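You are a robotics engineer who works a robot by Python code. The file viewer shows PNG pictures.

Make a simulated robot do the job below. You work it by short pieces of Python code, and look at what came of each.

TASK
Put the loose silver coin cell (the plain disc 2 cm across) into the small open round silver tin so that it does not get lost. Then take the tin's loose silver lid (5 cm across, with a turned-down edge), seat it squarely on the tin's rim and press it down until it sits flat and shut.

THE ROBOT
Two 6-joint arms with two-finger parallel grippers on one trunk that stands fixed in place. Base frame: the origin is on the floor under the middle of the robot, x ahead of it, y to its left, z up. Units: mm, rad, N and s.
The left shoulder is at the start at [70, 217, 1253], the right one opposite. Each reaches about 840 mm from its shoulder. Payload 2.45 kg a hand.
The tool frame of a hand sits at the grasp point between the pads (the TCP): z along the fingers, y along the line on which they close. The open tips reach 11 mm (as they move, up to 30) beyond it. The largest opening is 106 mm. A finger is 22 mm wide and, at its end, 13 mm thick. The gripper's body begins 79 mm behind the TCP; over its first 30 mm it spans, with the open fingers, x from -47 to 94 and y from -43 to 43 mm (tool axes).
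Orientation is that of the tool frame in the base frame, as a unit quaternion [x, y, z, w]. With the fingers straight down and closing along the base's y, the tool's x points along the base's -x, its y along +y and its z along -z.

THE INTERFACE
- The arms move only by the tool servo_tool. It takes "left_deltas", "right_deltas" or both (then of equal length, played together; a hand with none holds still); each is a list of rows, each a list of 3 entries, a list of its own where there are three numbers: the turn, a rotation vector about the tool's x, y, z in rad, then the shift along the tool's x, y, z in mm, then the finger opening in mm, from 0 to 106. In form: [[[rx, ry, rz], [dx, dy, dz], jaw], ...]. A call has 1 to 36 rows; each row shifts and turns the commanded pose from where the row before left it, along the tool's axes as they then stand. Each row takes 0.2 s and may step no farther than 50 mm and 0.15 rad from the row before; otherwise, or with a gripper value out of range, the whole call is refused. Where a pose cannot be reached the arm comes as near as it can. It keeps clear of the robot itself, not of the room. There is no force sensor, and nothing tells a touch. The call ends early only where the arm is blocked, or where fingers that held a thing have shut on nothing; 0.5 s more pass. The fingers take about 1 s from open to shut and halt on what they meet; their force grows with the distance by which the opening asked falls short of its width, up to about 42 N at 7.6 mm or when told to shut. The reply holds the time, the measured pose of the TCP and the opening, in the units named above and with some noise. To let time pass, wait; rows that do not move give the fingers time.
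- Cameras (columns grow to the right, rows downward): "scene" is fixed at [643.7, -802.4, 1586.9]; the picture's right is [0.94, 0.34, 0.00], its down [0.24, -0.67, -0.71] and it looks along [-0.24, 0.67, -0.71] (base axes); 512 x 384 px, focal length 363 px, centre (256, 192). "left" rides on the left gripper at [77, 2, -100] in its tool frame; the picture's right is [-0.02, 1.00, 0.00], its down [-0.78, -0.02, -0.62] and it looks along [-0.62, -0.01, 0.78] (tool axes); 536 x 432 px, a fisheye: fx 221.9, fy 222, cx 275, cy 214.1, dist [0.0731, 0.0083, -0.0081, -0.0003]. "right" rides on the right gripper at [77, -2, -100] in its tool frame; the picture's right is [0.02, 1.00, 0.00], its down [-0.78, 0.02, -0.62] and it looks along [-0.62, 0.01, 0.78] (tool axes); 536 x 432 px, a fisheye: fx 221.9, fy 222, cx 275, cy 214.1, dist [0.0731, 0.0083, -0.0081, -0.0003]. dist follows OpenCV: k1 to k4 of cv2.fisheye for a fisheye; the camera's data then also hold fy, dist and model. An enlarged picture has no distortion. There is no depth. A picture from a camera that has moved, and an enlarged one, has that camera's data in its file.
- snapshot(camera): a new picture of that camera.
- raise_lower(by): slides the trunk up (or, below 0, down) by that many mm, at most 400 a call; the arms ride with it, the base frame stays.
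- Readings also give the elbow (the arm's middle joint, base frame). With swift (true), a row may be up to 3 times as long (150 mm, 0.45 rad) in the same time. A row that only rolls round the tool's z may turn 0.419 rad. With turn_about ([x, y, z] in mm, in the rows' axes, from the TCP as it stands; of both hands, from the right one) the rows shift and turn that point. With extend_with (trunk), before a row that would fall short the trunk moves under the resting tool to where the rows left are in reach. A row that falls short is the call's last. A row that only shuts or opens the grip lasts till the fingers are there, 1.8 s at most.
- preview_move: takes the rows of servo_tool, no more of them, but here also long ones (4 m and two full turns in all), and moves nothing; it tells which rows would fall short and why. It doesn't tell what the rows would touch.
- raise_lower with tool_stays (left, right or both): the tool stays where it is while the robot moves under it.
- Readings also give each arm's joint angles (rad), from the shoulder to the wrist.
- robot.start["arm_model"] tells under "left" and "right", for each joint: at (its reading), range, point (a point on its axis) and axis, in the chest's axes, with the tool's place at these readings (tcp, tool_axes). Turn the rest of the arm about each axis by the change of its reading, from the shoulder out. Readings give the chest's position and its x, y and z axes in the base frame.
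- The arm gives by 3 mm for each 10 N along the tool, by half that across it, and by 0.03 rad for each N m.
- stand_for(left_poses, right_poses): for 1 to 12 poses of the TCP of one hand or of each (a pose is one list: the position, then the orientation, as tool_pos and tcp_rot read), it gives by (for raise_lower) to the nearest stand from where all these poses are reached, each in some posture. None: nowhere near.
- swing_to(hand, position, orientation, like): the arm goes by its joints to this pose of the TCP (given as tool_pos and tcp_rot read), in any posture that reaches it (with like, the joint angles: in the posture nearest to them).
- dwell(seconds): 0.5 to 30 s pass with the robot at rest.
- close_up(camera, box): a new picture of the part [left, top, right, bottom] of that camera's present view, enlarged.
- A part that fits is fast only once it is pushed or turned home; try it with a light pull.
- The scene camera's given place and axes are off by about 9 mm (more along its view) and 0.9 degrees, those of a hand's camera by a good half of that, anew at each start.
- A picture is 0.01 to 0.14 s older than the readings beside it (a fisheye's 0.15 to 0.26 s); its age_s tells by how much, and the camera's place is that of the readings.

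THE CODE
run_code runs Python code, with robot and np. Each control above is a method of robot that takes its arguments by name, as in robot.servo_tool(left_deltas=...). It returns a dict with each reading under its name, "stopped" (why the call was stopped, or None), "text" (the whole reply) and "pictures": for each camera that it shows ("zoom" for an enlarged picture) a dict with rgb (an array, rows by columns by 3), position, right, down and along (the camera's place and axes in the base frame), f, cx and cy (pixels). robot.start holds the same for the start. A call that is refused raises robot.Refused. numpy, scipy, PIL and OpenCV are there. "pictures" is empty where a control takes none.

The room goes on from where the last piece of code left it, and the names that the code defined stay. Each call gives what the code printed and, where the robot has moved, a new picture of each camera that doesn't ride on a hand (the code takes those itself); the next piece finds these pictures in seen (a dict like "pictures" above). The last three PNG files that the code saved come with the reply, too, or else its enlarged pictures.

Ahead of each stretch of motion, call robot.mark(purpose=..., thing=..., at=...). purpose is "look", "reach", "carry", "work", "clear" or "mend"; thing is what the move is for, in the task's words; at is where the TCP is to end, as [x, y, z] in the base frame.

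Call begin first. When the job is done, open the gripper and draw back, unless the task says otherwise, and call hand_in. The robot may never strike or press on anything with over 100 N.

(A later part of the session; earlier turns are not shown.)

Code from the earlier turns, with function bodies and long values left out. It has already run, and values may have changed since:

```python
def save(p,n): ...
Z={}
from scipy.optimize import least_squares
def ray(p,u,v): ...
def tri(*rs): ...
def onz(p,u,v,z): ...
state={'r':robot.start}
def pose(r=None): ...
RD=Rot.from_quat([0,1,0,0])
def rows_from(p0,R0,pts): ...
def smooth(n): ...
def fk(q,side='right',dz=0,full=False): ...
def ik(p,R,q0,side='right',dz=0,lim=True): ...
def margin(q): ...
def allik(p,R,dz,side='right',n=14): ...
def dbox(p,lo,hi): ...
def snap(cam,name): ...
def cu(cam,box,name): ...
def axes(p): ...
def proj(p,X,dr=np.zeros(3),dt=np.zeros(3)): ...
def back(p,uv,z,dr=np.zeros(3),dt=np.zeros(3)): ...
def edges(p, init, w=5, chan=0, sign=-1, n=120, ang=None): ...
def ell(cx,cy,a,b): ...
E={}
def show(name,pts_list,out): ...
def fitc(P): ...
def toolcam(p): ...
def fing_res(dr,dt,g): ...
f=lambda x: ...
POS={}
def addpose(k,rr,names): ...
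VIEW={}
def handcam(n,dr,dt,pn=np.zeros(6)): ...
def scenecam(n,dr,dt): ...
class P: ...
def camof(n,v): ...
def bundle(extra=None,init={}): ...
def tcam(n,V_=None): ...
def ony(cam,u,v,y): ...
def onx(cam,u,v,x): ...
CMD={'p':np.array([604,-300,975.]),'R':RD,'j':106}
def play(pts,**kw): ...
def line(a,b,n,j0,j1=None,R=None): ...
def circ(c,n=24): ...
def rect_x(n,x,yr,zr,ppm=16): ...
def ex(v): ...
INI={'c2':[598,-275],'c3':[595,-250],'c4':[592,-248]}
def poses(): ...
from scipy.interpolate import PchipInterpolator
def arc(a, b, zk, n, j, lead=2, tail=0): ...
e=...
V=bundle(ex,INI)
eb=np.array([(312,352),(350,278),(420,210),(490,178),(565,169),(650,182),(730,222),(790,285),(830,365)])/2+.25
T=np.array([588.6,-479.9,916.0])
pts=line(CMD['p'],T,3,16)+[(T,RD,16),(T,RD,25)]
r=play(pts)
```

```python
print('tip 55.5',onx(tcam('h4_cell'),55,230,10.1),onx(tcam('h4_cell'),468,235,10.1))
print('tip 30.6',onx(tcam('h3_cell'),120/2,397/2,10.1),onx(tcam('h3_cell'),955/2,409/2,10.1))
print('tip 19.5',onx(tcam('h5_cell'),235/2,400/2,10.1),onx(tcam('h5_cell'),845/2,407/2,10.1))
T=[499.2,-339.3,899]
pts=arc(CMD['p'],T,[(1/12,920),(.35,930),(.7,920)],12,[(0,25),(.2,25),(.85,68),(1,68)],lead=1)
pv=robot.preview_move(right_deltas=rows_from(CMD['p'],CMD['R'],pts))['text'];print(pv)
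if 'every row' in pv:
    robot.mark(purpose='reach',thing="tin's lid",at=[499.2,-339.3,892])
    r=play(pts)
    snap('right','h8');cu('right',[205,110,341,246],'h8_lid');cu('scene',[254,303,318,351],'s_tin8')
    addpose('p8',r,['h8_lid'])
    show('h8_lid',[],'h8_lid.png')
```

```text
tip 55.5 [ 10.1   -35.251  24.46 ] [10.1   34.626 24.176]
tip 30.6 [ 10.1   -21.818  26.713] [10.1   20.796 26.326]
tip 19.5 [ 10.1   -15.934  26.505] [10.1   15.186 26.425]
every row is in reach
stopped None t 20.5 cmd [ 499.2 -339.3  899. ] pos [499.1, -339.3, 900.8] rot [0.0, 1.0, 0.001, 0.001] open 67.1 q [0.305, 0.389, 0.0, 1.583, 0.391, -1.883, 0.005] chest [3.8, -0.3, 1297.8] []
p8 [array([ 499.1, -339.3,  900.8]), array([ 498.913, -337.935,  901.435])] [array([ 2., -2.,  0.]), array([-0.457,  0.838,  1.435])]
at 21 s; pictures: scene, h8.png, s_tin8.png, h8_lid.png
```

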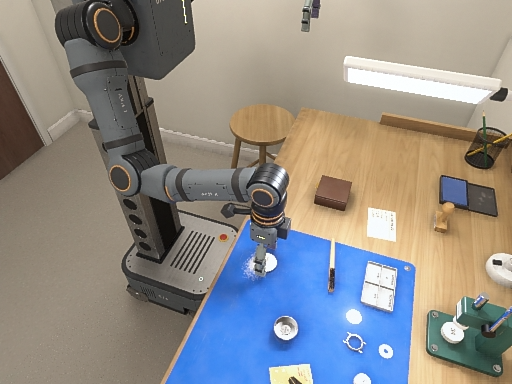

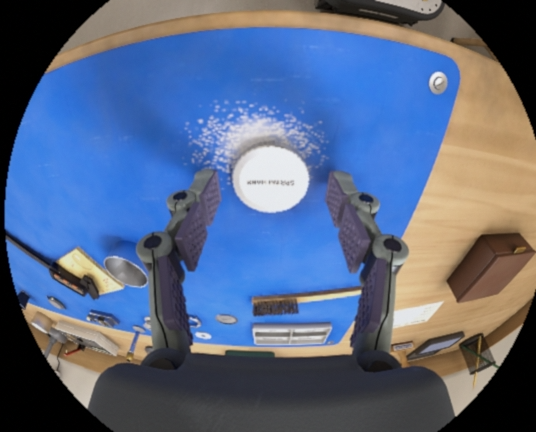

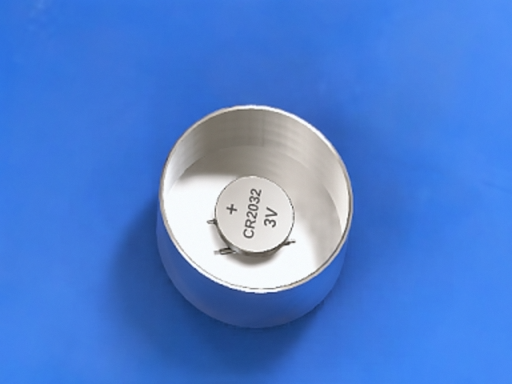

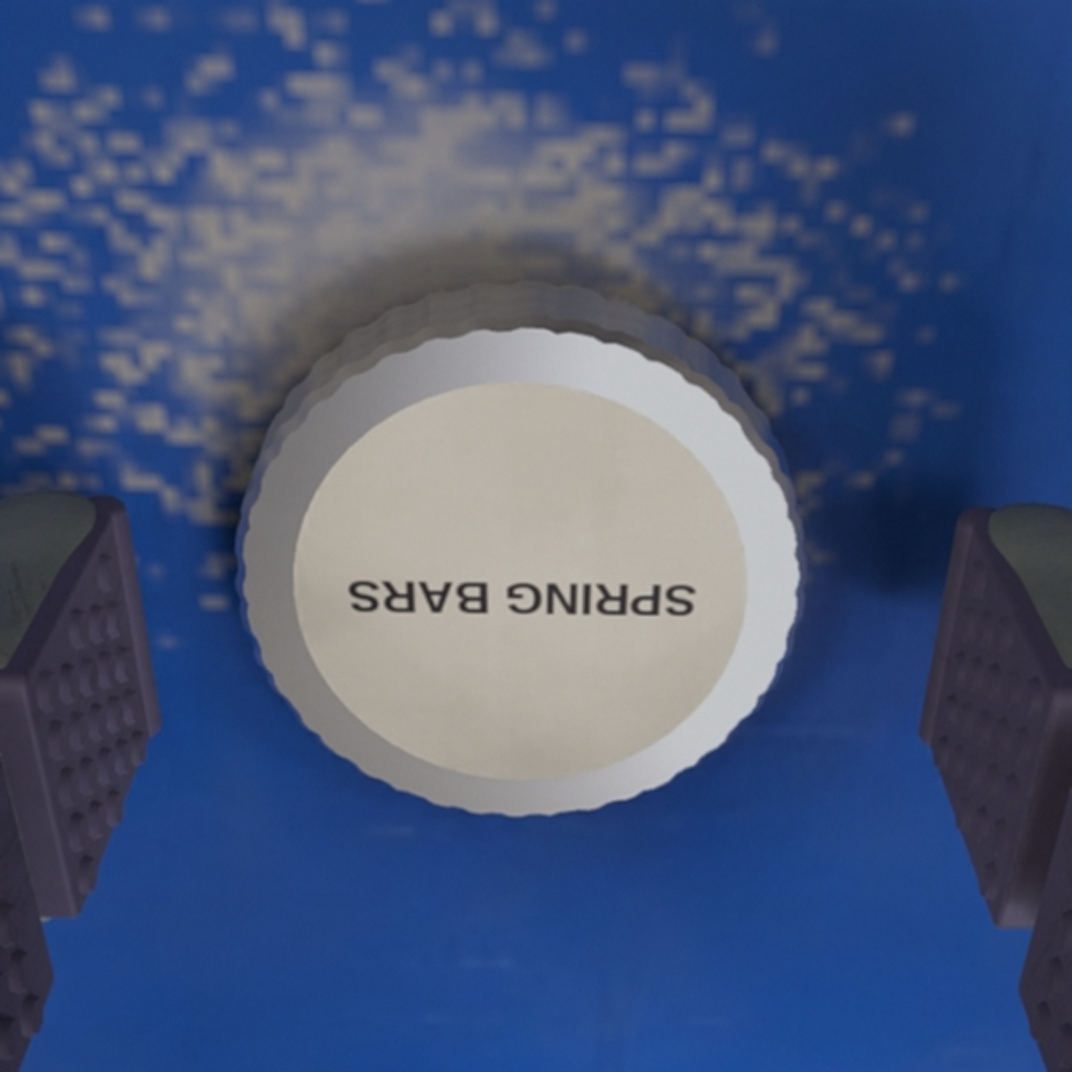

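```python
E['lab','h8_lid']=edges(Z['h8_lid'],ell(260,290,113.5,99),chan=[1,1,-2.0],w=4)
E['tin','s_tin8']=edges(Z['s_tin8'],E['tin','s_tin']-.5)
print(fitc(back(Z['s_tin8'],E['tin','s_tin8'],883.5)),fitc(back(Z['s_tin'],E['tin','s_tin'],883.5)))
V=bundle(ex,INI);poses()
def fit_tool_circle(n,e,rad,free_tilt=False,nrm=None):
    cam=tcam(n);o=cam['position'];D=np.array([ray(cam,u,v)[1] for u,v in e])
    def f(x):
        nn=np.array([x[3],x[4],1.]) if free_tilt else (np.array([0,0,1.]) if nrm is None else nrm)
        nn=nn/np.linalg.norm(nn);t=((x[:3]-o)@nn)/(D@nn);X=o+D*t[:,None]
        return (np.linalg.norm(X-x[:3],axis=1)-rad)*140/t
    s=least_squares(f,[0,0,25,0,0][:5 if free_tilt else 3],loss='soft_l1',f_scale=.05);return s.x,np.median(np.abs(s.fun))
print(fit_tool_circle('h8_lid',E['lab','h8_lid'],V['lab'][0]),fit_tool_circle('h8_lid',E['lab','h8_lid'],V['lab'][0],True))
e5=edges(Z['h5_cell'],ell(272,320,92,82),ang=[(30,150),(210,330)],w=4)
print('cell in grip',fit_tool_circle('h5_cell',e5,V['cell'][3]))
show('h8_lid',[E['lab','h8_lid'],proj(camof('h8_lid',V),circ(V['lid'],60)),proj(camof('h8_lid',V),circ(np.r_[V['lid'][:2],V['cell'][2]-3.2,25.4],60))],'a.png')
```

```text
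(array([ 592.85 , -480.68 ,   24.041]), np.float64(0.0601319938664453)) (array([ 592.844, -480.682,   24.029]), np.float64(0.06294712975733852))
dr [ 4.593 -6.292  7.819] +- [1.575 1.364 0.238]
dt [1.927 4.159 5.85 ] +- [0.188 2.321 2.874]
sr [-5.725 -8.702 -2.032] +- [4.27  2.667 3.444]
st [ 3.002 -7.796 -0.691] +- [2.732 4.173 2.903]
g [ 4.183 -2.761  4.15  -0.029  0.144  4.088 12.442] +- [0.041 3.738 0.042 0.003 0.492 0.069 0.131]
cell [ 601.487 -303.602  869.069    9.842] +- [0.749 0.265 3.727 0.037]
tin [ 589.897 -480.563  888.115   23.965] +- [0.735 0.326 3.664 0.056]
lid [ 500.146 -339.529  874.454   24.655] +- [0.698 0.239 3.682 0.111]
lab [19.995] +- [0.065]
p0 [ 0.077  0.245 -0.347 -0.     0.001  0.002] +- [0.442 0.429 0.451 0.001 0.001 0.001]
p1 [ 0.81   0.02  -0.751  0.002 -0.001  0.   ] +- [0.284 0.261 0.303 0.001 0.001 0.001]
p2 [ 0.549  0.118  0.998 -0.001 -0.     0.   ] +- [0.27  0.265 0.317 0.001 0.001 0.001]
p3 [ 0.199 -0.578  0.233 -0.001  0.001  0.001] +- [0.294 0.339 0.401 0.001 0.001 0.001]
p4 [ 0.     0.     0.501 -0.     0.    -0.   ] +- [0.5   0.5   0.368 0.001 0.001 0.001]
p5 [ 0.  0. -0.  0.  0.  0.] +- [0.5   0.5   0.5   0.002 0.001 0.002]
p6 [-1.01  -0.865 -0.204 -0.     0.     0.   ] +- [0.296 0.327 0.351 0.001 0.001 0.001]
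p7 [-0. -0. -0.  0. -0. -0.] +- [0.5   0.5   0.5   0.001 0.001 0.002]
p8 [-0.629  1.037 -0.452  0.     0.     0.   ] +- [0.321 0.244 0.357 0.001 0.001 0.001]
c2 [ 596.542 -274.164] +- [0.777 0.33 ]
c3 [ 591.755 -248.145] +- [0.824 0.434]
c4 [ 592.43  -246.922] +- [0.871 0.503]
cam in tool [ 70.148   0.072 -98.003] cost 63.81367539871228 840
p0 [ 351.832 -360.414 1190.181] [-0.012  1.695  1.026]
p1 [ 604.734 -299.696  975.163] [-2.319 -1.275  1.779]
p2 [ 599.815 -305.182  908.687] [-1.472 -1.226  0.987]
p3 [ 595.489 -273.895  895.269] [-0.368 -3.794  0.739]
p4 [ 591.839 -247.213  897.48 ] [-2.522 -0.336  0.567]
p5 [ 590.294 -246.014  892.179] [-0.697  2.554  0.082]
p6 [ 589.199 -482.1    925.936] [-2.465  2.553  0.433]
p7 [ 590.118 -478.637  916.07 ] [-2.717  4.309  0.457]
p8 [ 498.377 -337.58   900.665] [ 0.937 -0.365  0.723]
(array([-1.744, -1.991, 26.183]), np.float64(0.022322171527996648)) (array([-1.734, -1.999, 26.164,  0.001,  0.003]), np.float64(0.01944576863929791))
cell in grip (array([-0.938, -0.027, 20.694]), np.float64(0.09674114554190147))
at 21 s; pictures: a.png
```

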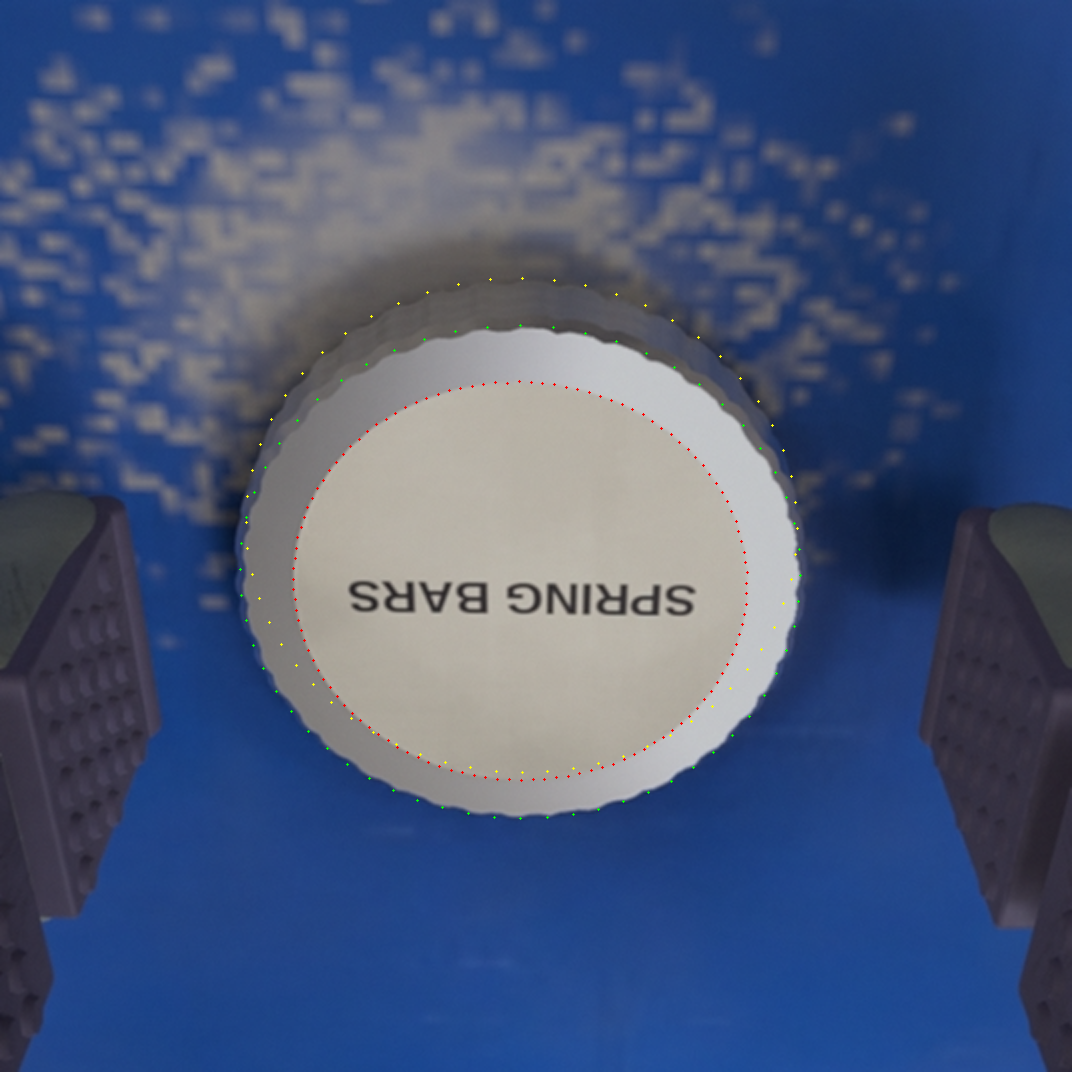

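```python
T=np.array([499.9,-340.8,891.3])
pts=line(CMD['p'],T,3,68,59)+[(T,RD,54),(T,RD,44)]
robot.mark(purpose='reach',thing="tin's lid",at=list(T))
r=play(pts)
cu('right',[215,120,331,236],'h9_lid');cu('scene',[234,236,298,284],'s_f9')
addpose('p9',r,['h9_lid'])
def lab_edges(n,c,w=8):
    init=proj(tcam(n),circ(np.r_[c,20.]))
    return edges(Z[n],init,chan=[1,1,-2.0],w=w)
e9=lab_edges('h9_lid',[-.9,-.1,18])
print(fit_tool_circle('h9_lid',e9,20.),fit_tool_circle('h9_lid',e9,20.,True))
show('h9_lid',[e9],'h9_lid.png')
```

```text
stopped None t 22.5 cmd [ 499.9 -340.8  891.3] pos [500.6, -341.4, 891.7] rot [-0.001, 1.0, 0.0, 0.0] open 50.9 q [0.307, 0.384, 0.0, 1.557, 0.382, -1.864, -0.007] chest [3.7, -0.2, 1297.8] []
p9 [array([ 500.6, -341.4,  891.7]), array([ 500.688, -340.337,  893.938])] [array([0., 0., 2.]), array([-0.502,  2.087,  1.475])]
(array([-0.535, -0.129, 18.099]), np.float64(0.01912609249324688)) (array([ 1.673, -0.118, 19.448, -1.844, -0.009]), np.float64(0.01686983434216989))
at 23 s; pictures: scene, s_f9.png, h9_lid.png
```

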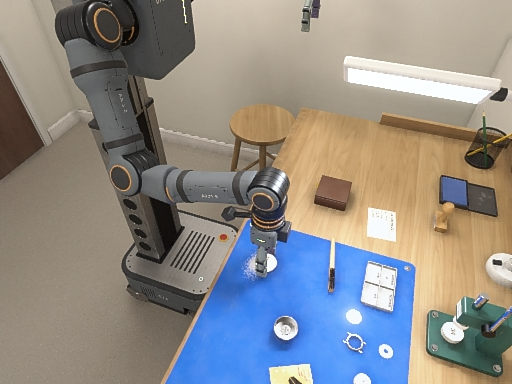

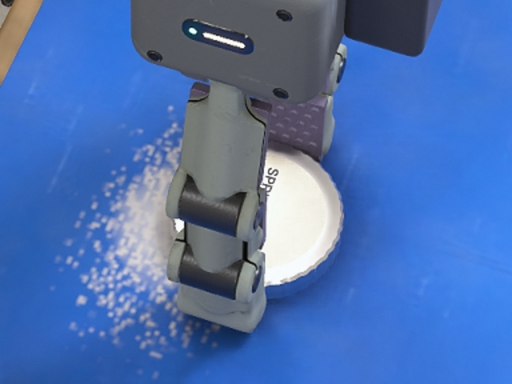

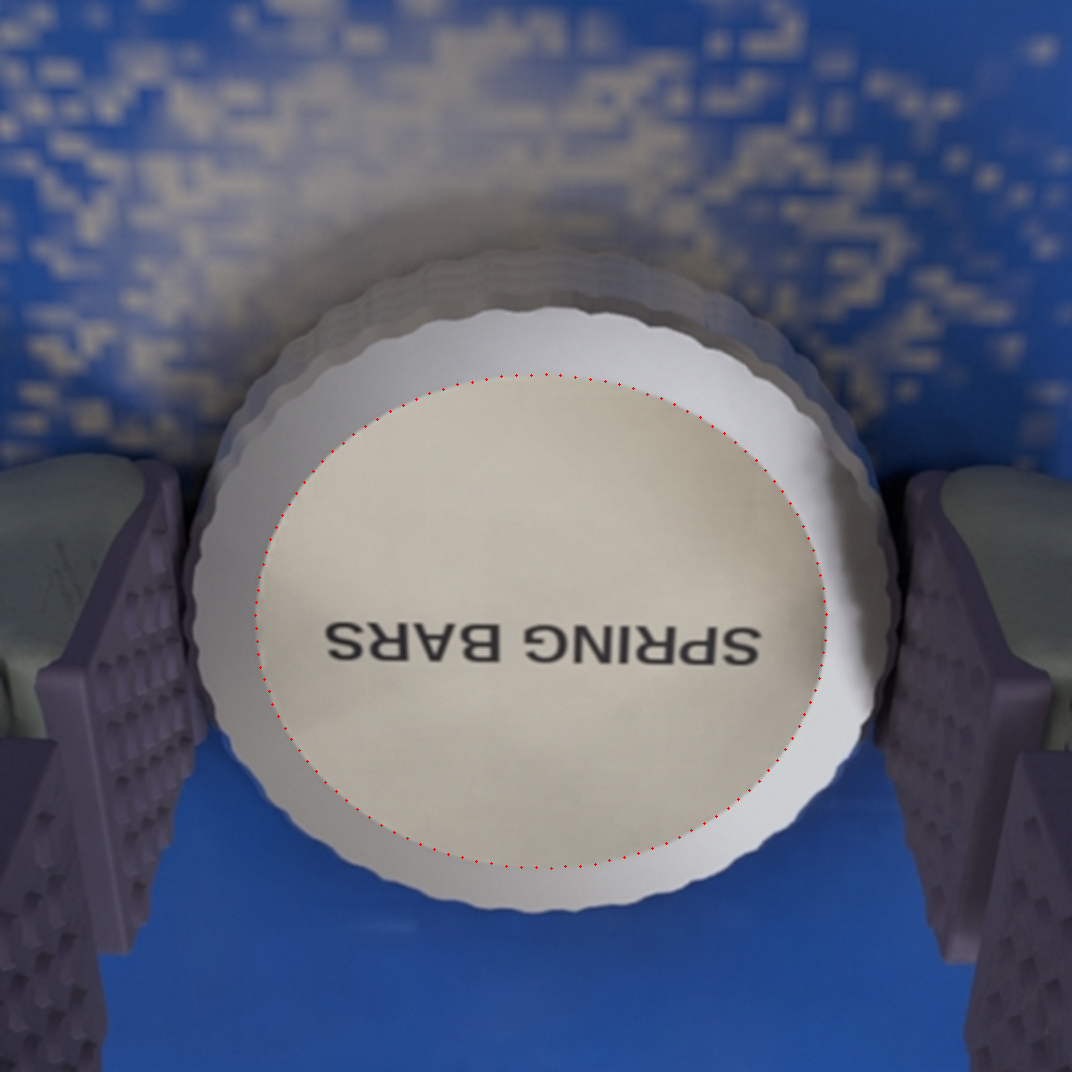

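```python
T=[588.8,-480.0,921.5]
pts=arc(CMD['p'],T,[(1/13,895),(2/13,903),(.5,930),(.75,928)],13,44,lead=1)
pv=robot.preview_move(right_deltas=rows_from(CMD['p'],CMD['R'],pts))['text'];print(pv)
if 'every row' in pv:
    robot.mark(purpose='carry',thing="tin's lid",at=[589,-480.4,908])
    r=play(pts)
    snap('right','h10');cu('right',[215,115,331,231],'h10_lid');cu('scene',[254,298,318,346],'s_f10')
    addpose('p10',r,['h10_lid'])
    e10=lab_edges('h10_lid',[-.5,-.1,18])
    print(fit_tool_circle('h10_lid',e10,20.),fit_tool_circle('h10_lid',e10,20.,True))
    cam=handcam('h10_lid',V['dr'],V['dt'])
    show('h10_lid',[e10,proj(cam,circ(V['tin'],60)),proj(cam,circ(V['tin']*[1,1,0,1]+[0,0,866,0],60))],'h10_lid.png')
    cam=camof('s_f10',V)
    show('s_f10',[[],proj(cam,circ(V['tin'],60)),proj(cam,circ(V['tin']*[1,1,0,1]+[0,0,866,0],60))],'s_f10.png')
```

```text
every row is in reach
stopped None t 25.7 cmd [ 588.8 -480.   921.5] pos [589.3, -479.0, 920.4] rot [-0.002, 1.0, 0.0, -0.001] open 50.9 q [0.852, 0.49, 0.0, 0.724, 0.316, -1.634, -0.363] chest [4.3, -0.7, 1297.8] []
p10 [array([ 589.3, -479. ,  920.4]), array([ 589.285, -478.366,  920.38 ])] [array([0., 2., 4.]), array([-0.511,  4.148, -0.194])]
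(array([-0.101, -0.132, 17.001]), np.float64(0.10150763402214626)) (array([ 1.643, -0.149, 19.035, -1.76 ,  0.001]), np.float64(0.044523775002000304))
at 26 s; pictures: scene, h10.png, h10_lid.png, s_f10.png
```

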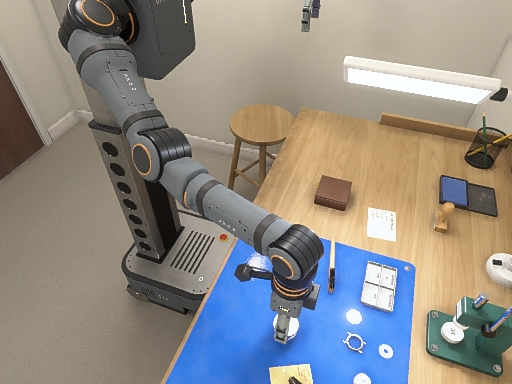

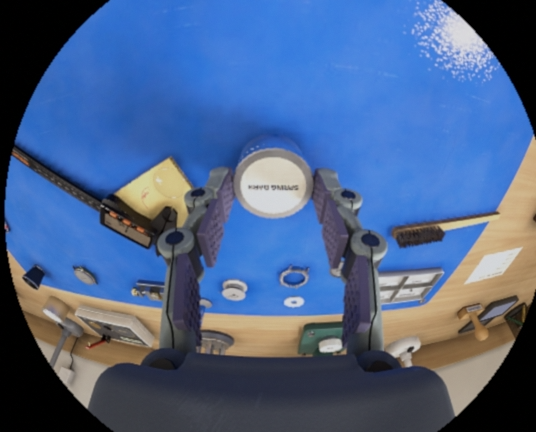

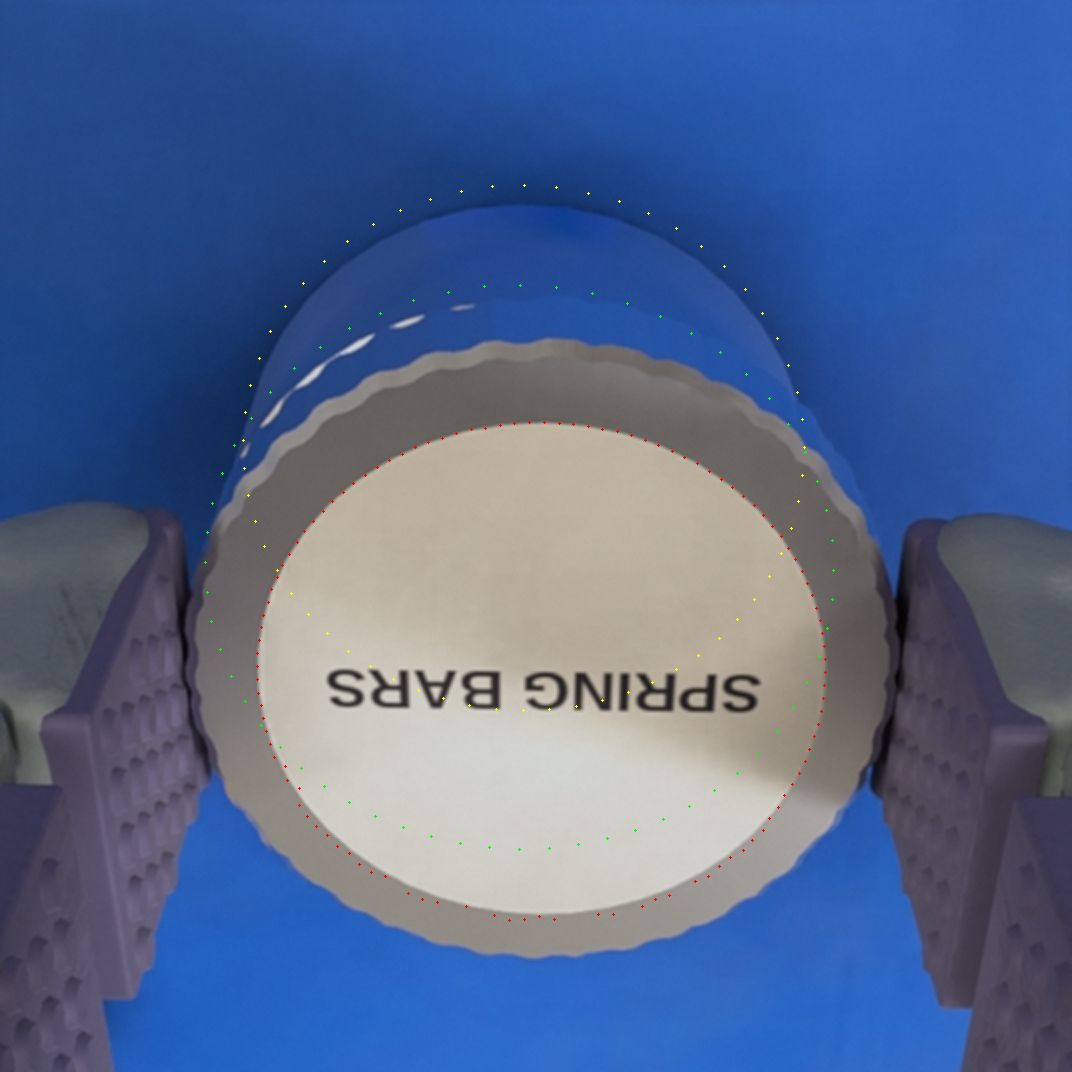

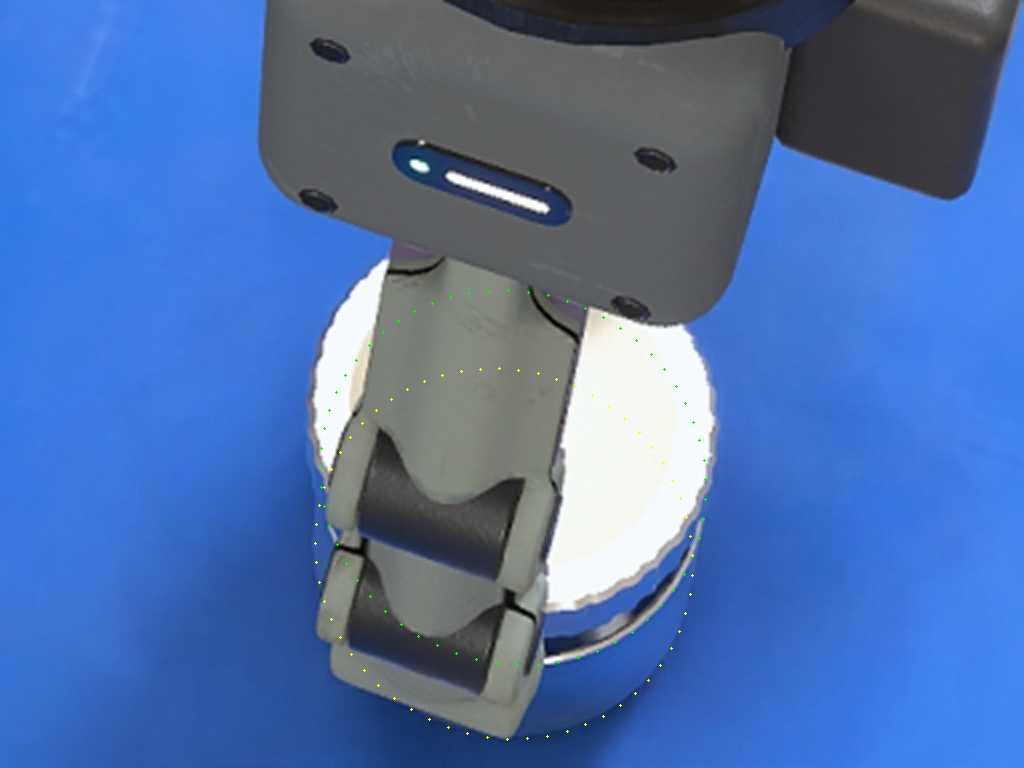

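```python
e10=edges(Z['h10_lid'],proj(tcam('h10_lid'),circ([-.53,-.13,18.1,20.])),chan=[1,1,1],w=3)
lidT,_=fit_tool_circle('h10_lid',e10,20.);print('lid in tool',lidT,_)
def foot(n,cam,ang,c=None,w=5):
    init=proj(cam,circ(c if c is not None else [V['tin'][0],V['tin'][1],866,23.55]))
    return edges(Z[n],init,chan=[0,.5,1],w=w,ang=ang,n=200)
f6=foot('h6_tin',camof('h6_tin',V),[(205,335)],w=3)
c6=fitc(back(camof('h6_tin',V),f6,866.3));print('foot6',c6,len(f6))
cam10=handcam('h10_lid',V['dr'],V['dt'])
f10=foot('h10_lid',cam10,[(205,335)],[V['tin'][0]+1.1,V['tin'][1],866,23.55],w=3)
print('foot10',fitc(back(cam10,f10,866.3)),len(f10))
def fitfix(Pts,rad):
    s=least_squares(lambda x:np.hypot(Pts[:,0]-x[0],Pts[:,1]-x[1])-rad,V['tin'][:2],loss='soft_l1',f_scale=.1);return s.x,np.median(np.abs(s.fun))
r6=np.median(np.hypot(*(back(camof('h6_tin',V),f6,866.3)[:,:2]-V['tin'][:2]).T));print('r6',r6,fitfix(back(camof('h6_tin',V),f6,866.3),r6),V['tin'])
rim=np.array([(462,304.5),(406,317.5),(355,340),(309,372),(269,413)])/2+.25
p10,R10=POS['p10'];lidW=p10+R10.apply(lidT+[0,0,8.6]);print('lid bottom by readings',lidW)
for dz in [-1,0,1,2]:
    a_=fitfix(back(cam10,f10,866.3-dz),r6);b_=fitfix(back(cam10,rim,V['tin'][2]-dz),V['tin'][3])
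    print('hand higher by',dz,'foot',a_,'offset tin-lid',a_[0]-lidW[:2],'rim',b_[0]-lidW[:2])
# scene
cs=camof('s_f10',V)
es=edges(Z['s_f10'],proj(cs,circ([589,-479,903,24.6])),w=6,ang=[(0,75),(335,360),(165,220)],n=200)
for z in [902,903,904]: print('scene lid',z,fitc(back(cs,es,z)))
show('h10_lid',[e10,f10],'a.png');show('s_f10',[es],'b.png')
```

```text
lid in tool [-0.479 -0.114 17.997] 0.012263281001979254
foot6 (array([ 590.303, -480.513,   24.082]), np.float64(0.015538887998737039)) 70
foot10 (array([ 591.447, -480.366,   24.086]), np.float64(0.01704545669020696)) 70
r6 23.717433322583545 (array([ 589.886, -480.525]), np.float64(0.0424947326812557)) [ 589.897 -480.563  888.115   23.965]
lid bottom by readings [ 589.69  -478.803  893.792]
hand higher by -1 foot (array([ 590.731, -480.357]), np.float64(0.03202864145328377)) offset tin-lid [ 1.042 -1.554] rim [ 0.8   -1.403]
hand higher by 0 foot (array([ 591.024, -480.369]), np.float64(0.04710755197359795)) offset tin-lid [ 1.335 -1.566] rim [ 1.185 -1.511]
hand higher by 1 foot (array([ 591.32 , -480.381]), np.float64(0.06143449087560171)) offset tin-lid [ 1.63  -1.578] rim [ 1.569 -1.619]
hand higher by 2 foot (array([ 591.617, -480.394]), np.float64(0.0810420275715682)) offset tin-lid [ 1.927 -1.591] rim [ 1.953 -1.727]
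scene lid 902 (array([ 588.881, -479.794,   24.653]), np.float64(0.23932538438705464))
scene lid 903 (array([ 588.962, -480.253,   24.617]), np.float64(0.23901530230112655))
scene lid 904 (array([ 589.043, -480.712,   24.581]), np.float64(0.2387056799823668))
at 26 s; pictures: a.png, b.png
```

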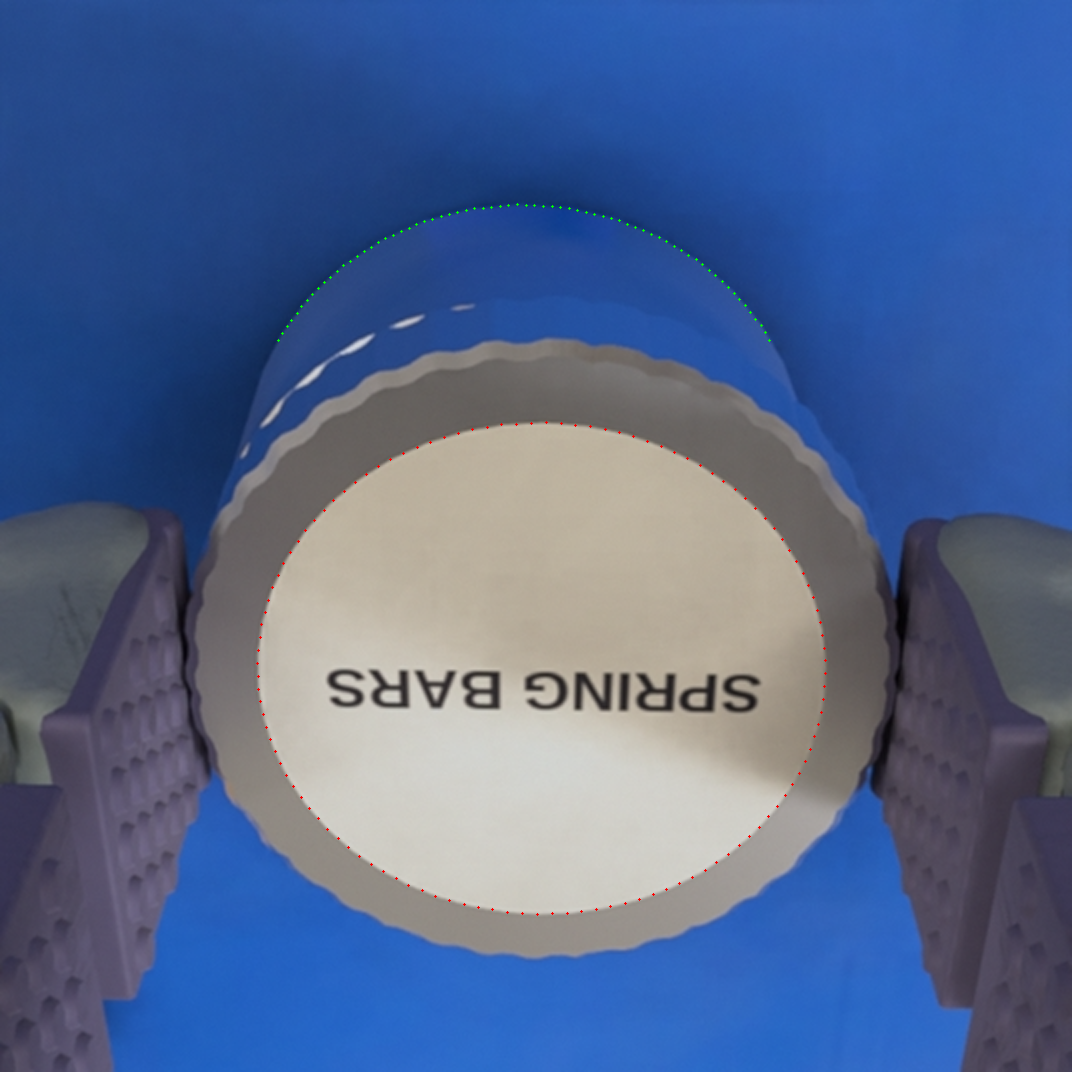

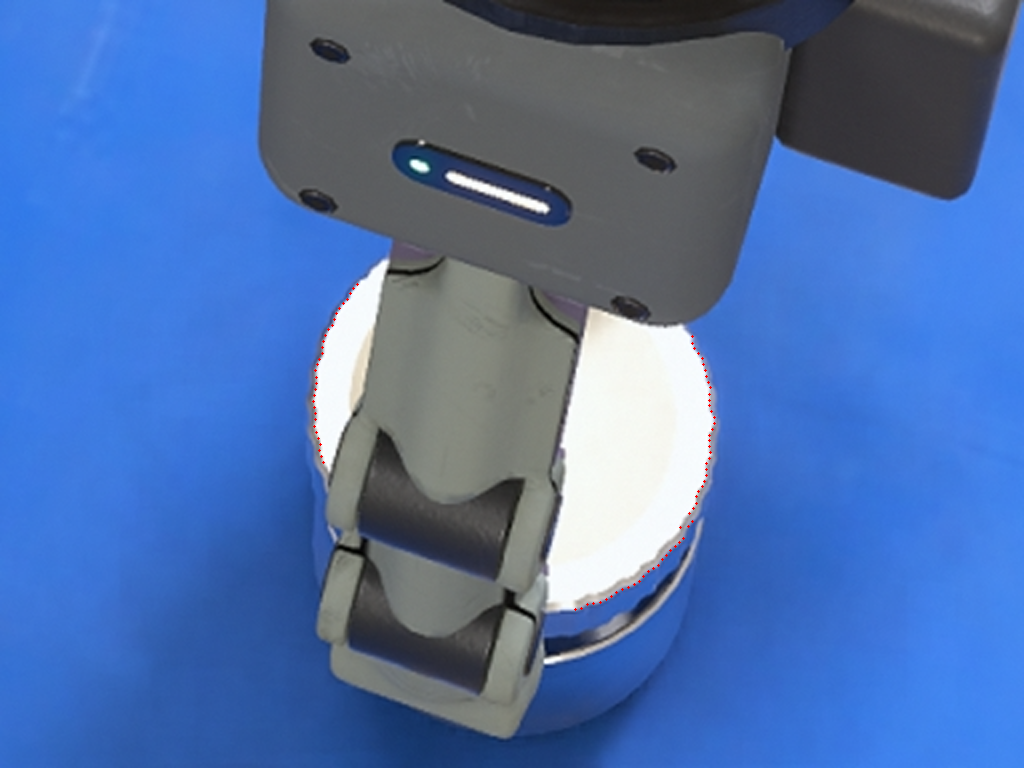

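```python
T=CMD['p']+[1.1,-1.5,-4.5]
robot.mark(purpose='carry',thing="tin's lid",at=[float(a) for a in T])
r=play(line(CMD['p'],T,3,44))
def check(k,r):
    n='h%d_lid'%k;sn='s_f%d'%k
    cu('right',[215,115,331,231],n);cu('scene',[254,298,318,346],sn);addpose('p%d'%k,r,[n])
    e=edges(Z[n],proj(tcam(n),circ([*state.get('lidT',lidT),20.])),chan=[1,1,1],w=3)
    lt,_=fit_tool_circle(n,e,20.);print('lid in tool',lt,_);state['lidT']=lt
    p,R=POS['p%d'%k];lw=p+R.apply(lt+[0,0,8.6]);cam=handcam(n,V['dr'],V['dt'])
    f=foot(n,cam,[(215,325)],[lw[0],lw[1],866,23.6],w=7)
    a_=fitfix(back(cam,f,866.3),r6);print('lid bottom',lw,'foot',a_,'offset tin-lid',a_[0]-lw[:2])
    cs=camof(sn,V);es=edges(Z[sn],proj(cs,circ([lw[0],lw[1],lw[2]+8.6,24.6])),w=7,ang=[(0,70),(345,360),(165,210)],n=200)
    print('scene lid',fitfix(back(cs,es,lw[2]+8.4),24.65))
    show(n,[e,f],n+'.png');show(sn,[es],sn+'.png')
check(11,r)
```

```text
stopped None t 26.9 cmd [ 589.9 -481.5  917. ] pos [591.4, -482.3, 916.4] rot [-0.002, 1.0, 0.0, -0.001] open 50.9 q [0.871, 0.487, 0.0, 0.682, 0.305, -1.611, -0.374] chest [4.3, -1.7, 1296.9] []
p11 [array([ 591.4, -482.3,  916.4]), array([ 590.828, -478.97 ,  916.296])] [array([0., 2., 4.]), array([2.028, 2.706, 0.35 ])]
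lid in tool [-0.479 -0.115 17.998] 0.012362393320123155
lid bottom [ 591.53  -480.722  889.749] foot (array([ 591.001, -479.847]), np.float64(0.026048128476656274)) offset tin-lid [-0.53   0.875]
scene lid (array([ 590.662, -482.084]), np.float64(0.19402598167917517))
at 27 s; pictures: scene, h11_lid.png, s_f11.png
```

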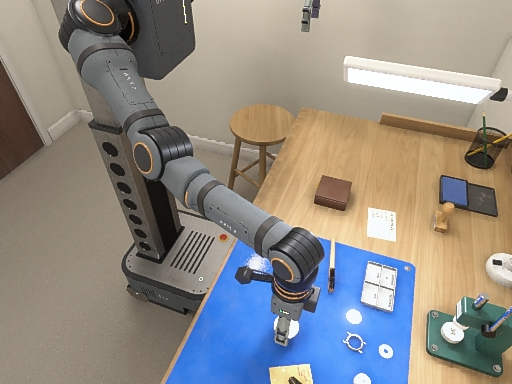

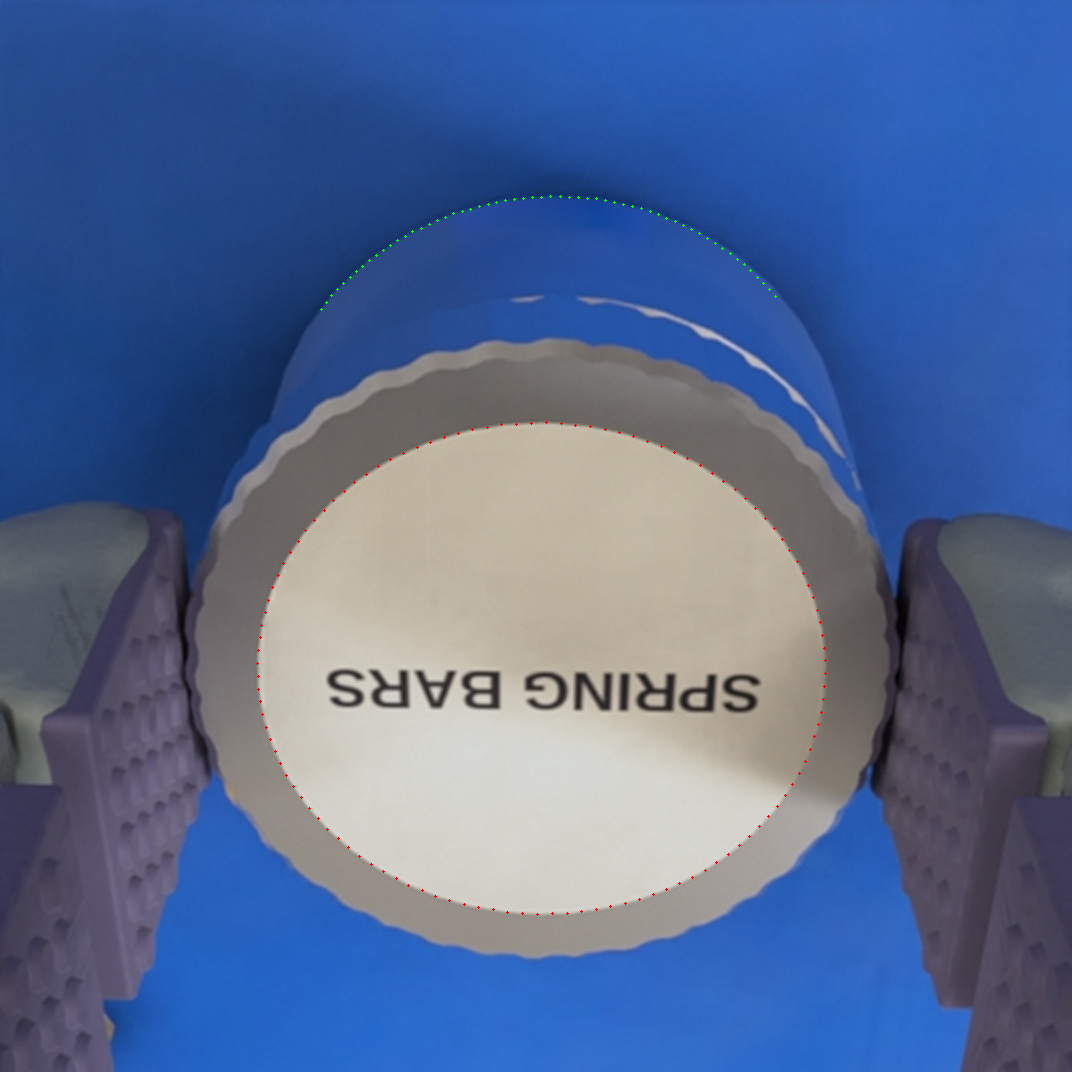

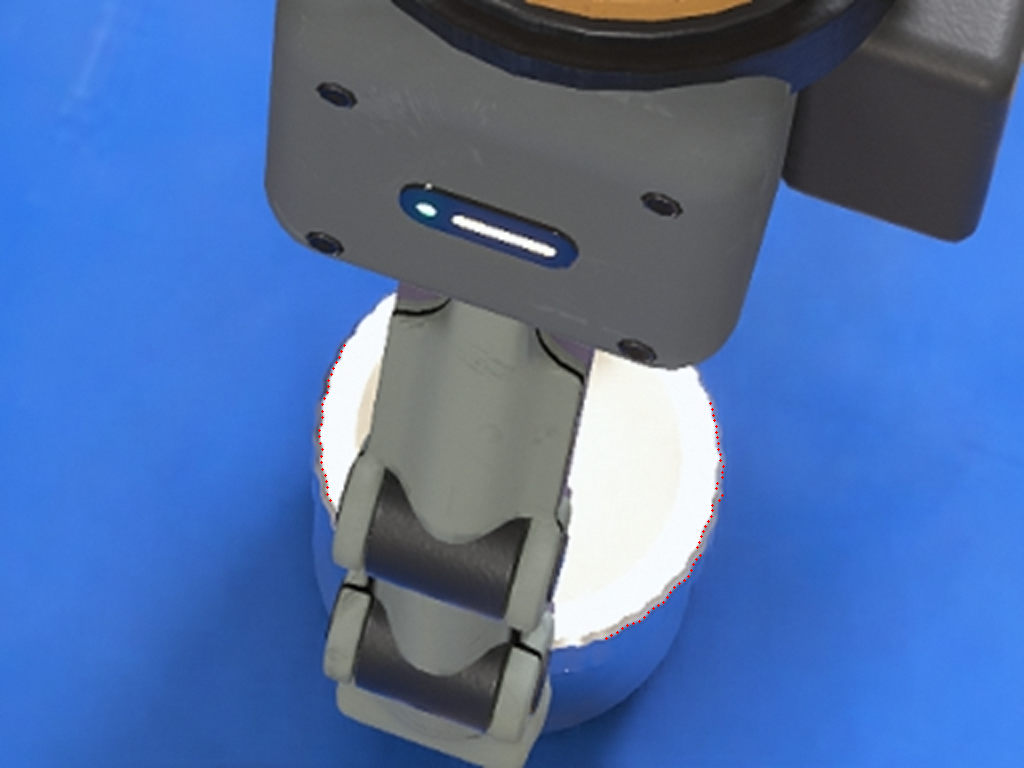

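```python
a=CMD['p'].copy();T=a+[-0.6,0.9,-5]
robot.mark(purpose='work',thing="tin's lid",at=[float(x) for x in T])
pts=[(a+d,RD,44) for d in [[-.5,.75,-.3],[-.6,.9,-1.3],[-.6,.9,-3],[-.6,.9,-5]]]
r=play(pts)
check(12,r)
```

```text
stopped None t 27.9 cmd [ 589.3 -480.6  912. ] pos [588.9, -481.6, 914.8] rot [-0.001, 1.0, 0.0, 0.0] open 50.9 q [0.86, 0.487, 0.0, 0.693, 0.309, -1.609, -0.368] chest [3.8, -1.4, 1297.0] []
p12 [array([ 588.9, -481.6,  914.8]), array([ 589.537, -479.818,  913.872])] [array([0., 0., 2.]), array([-1.839,  1.612,  0.858])]
lid in tool [-0.485 -0.115 18.013] 0.014273013934549904
lid bottom [ 589.682 -480.848  887.723] foot (array([ 590.724, -481.135]), np.float64(0.02501016427973468)) offset tin-lid [ 1.042 -0.287]
scene lid (array([ 589.29 , -480.854]), np.float64(0.17023835864899262))
at 28 s; pictures: scene, h12_lid.png, s_f12.png
```

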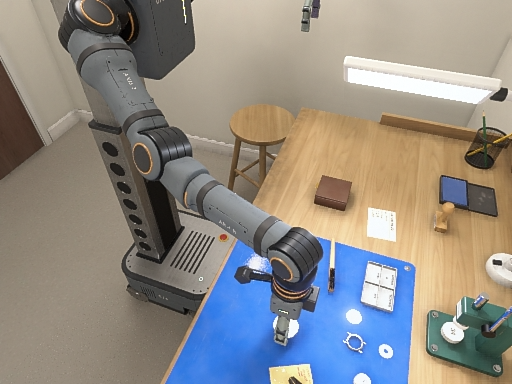

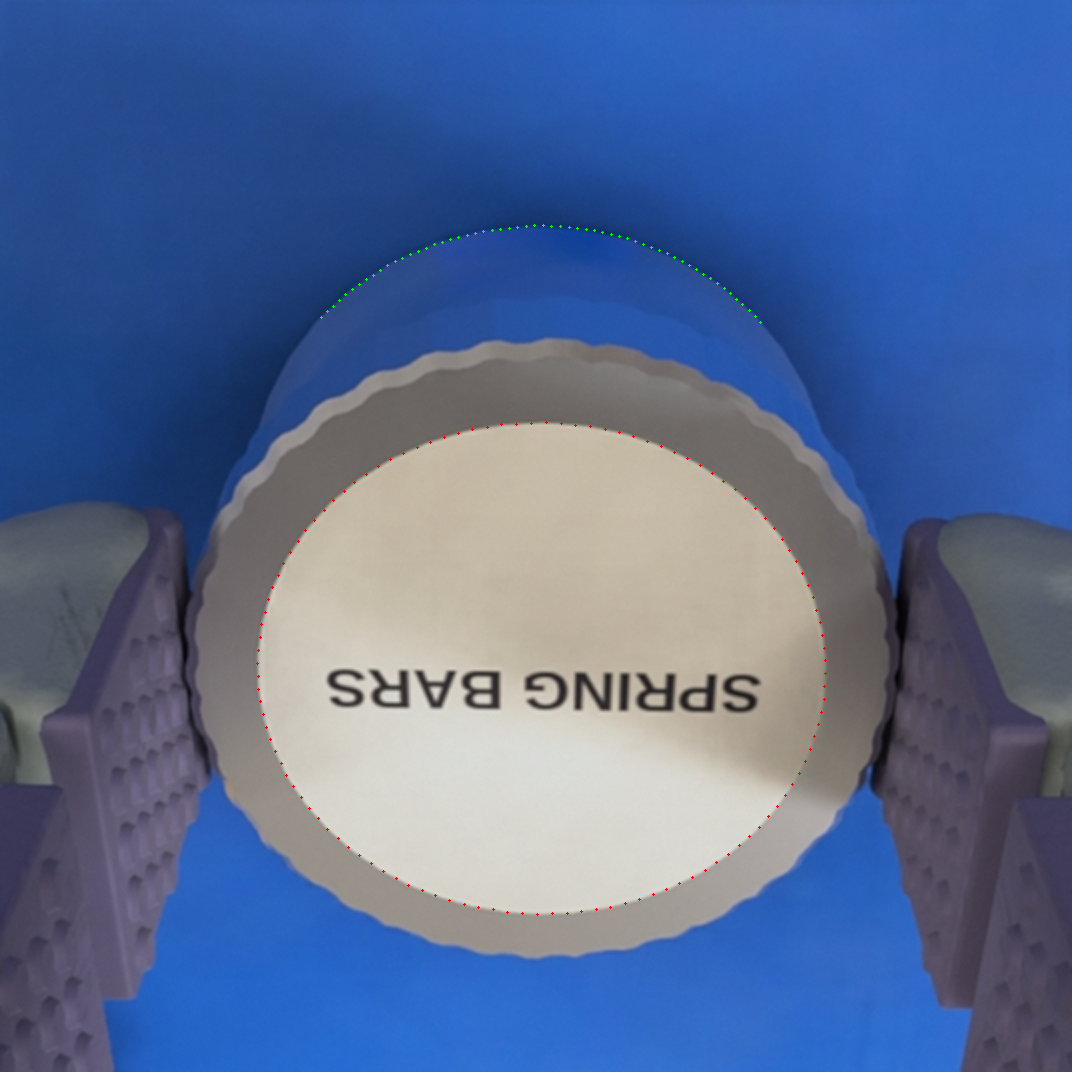

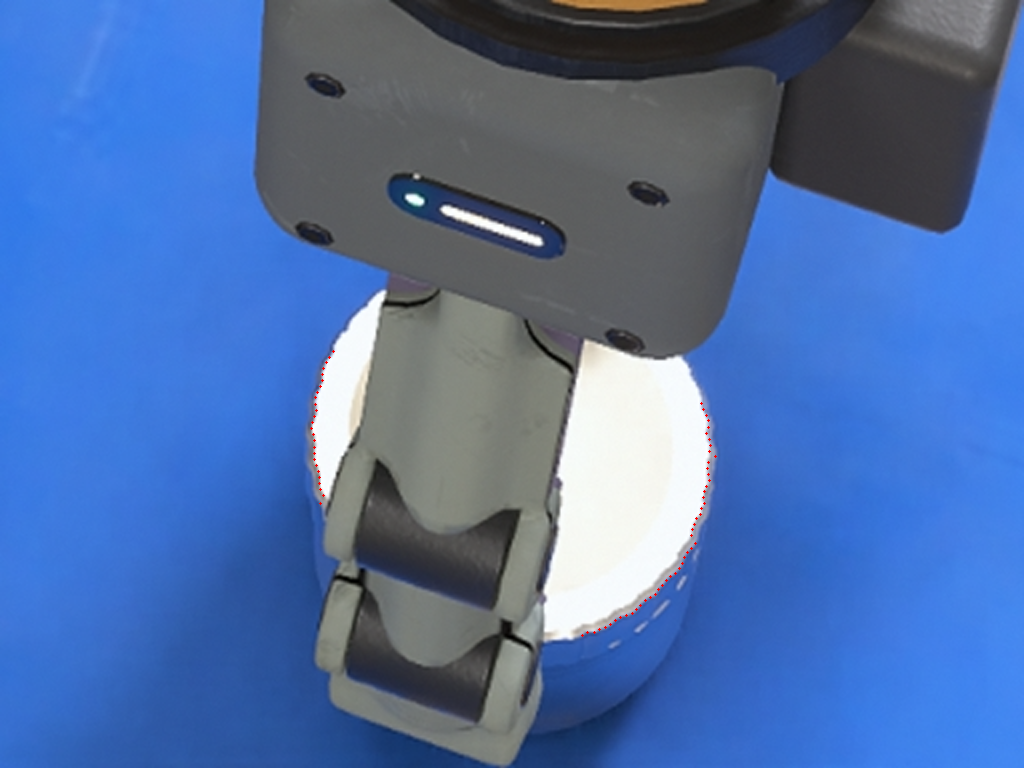

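```python
a=CMD['p'].copy()
pts=[(a+d,RD,44) for d in [[.4,-.1,1.0],[1.0,-.2,1.0],[1.0,-.2,0],[1.0,-.2,-1.5]]]
robot.mark(purpose='work',thing="tin's lid",at=[float(x) for x in pts[-1][0]])
r=play(pts)
check(13,r)
```

```text
stopped None t 29.4 cmd [ 590.3 -480.8  910.5] pos [590.4, -480.7, 910.0] rot [-0.002, 1.0, 0.0, -0.001] open 50.9 q [0.869, 0.483, 0.0, 0.667, 0.305, -1.593, -0.375] chest [4.2, -1.6, 1296.9] []
p13 [array([ 590.4, -480.7,  910. ]), array([ 590.172, -480.074,  911.099])] [array([0., 2., 4.]), array([-0.446,  5.219,  2.227])]
lid in tool [ 0.236 -0.115 16.901] 0.1422459547019701
lid bottom [ 589.959 -480.508  885.049] foot (array([ 590.601, -480.616]), np.float64(0.02436445402786447)) offset tin-lid [ 0.642 -0.108]
scene lid (array([ 590.051, -481.772]), np.float64(0.17126759960330773))
at 29 s; pictures: scene, h13_lid.png, s_f13.png
```

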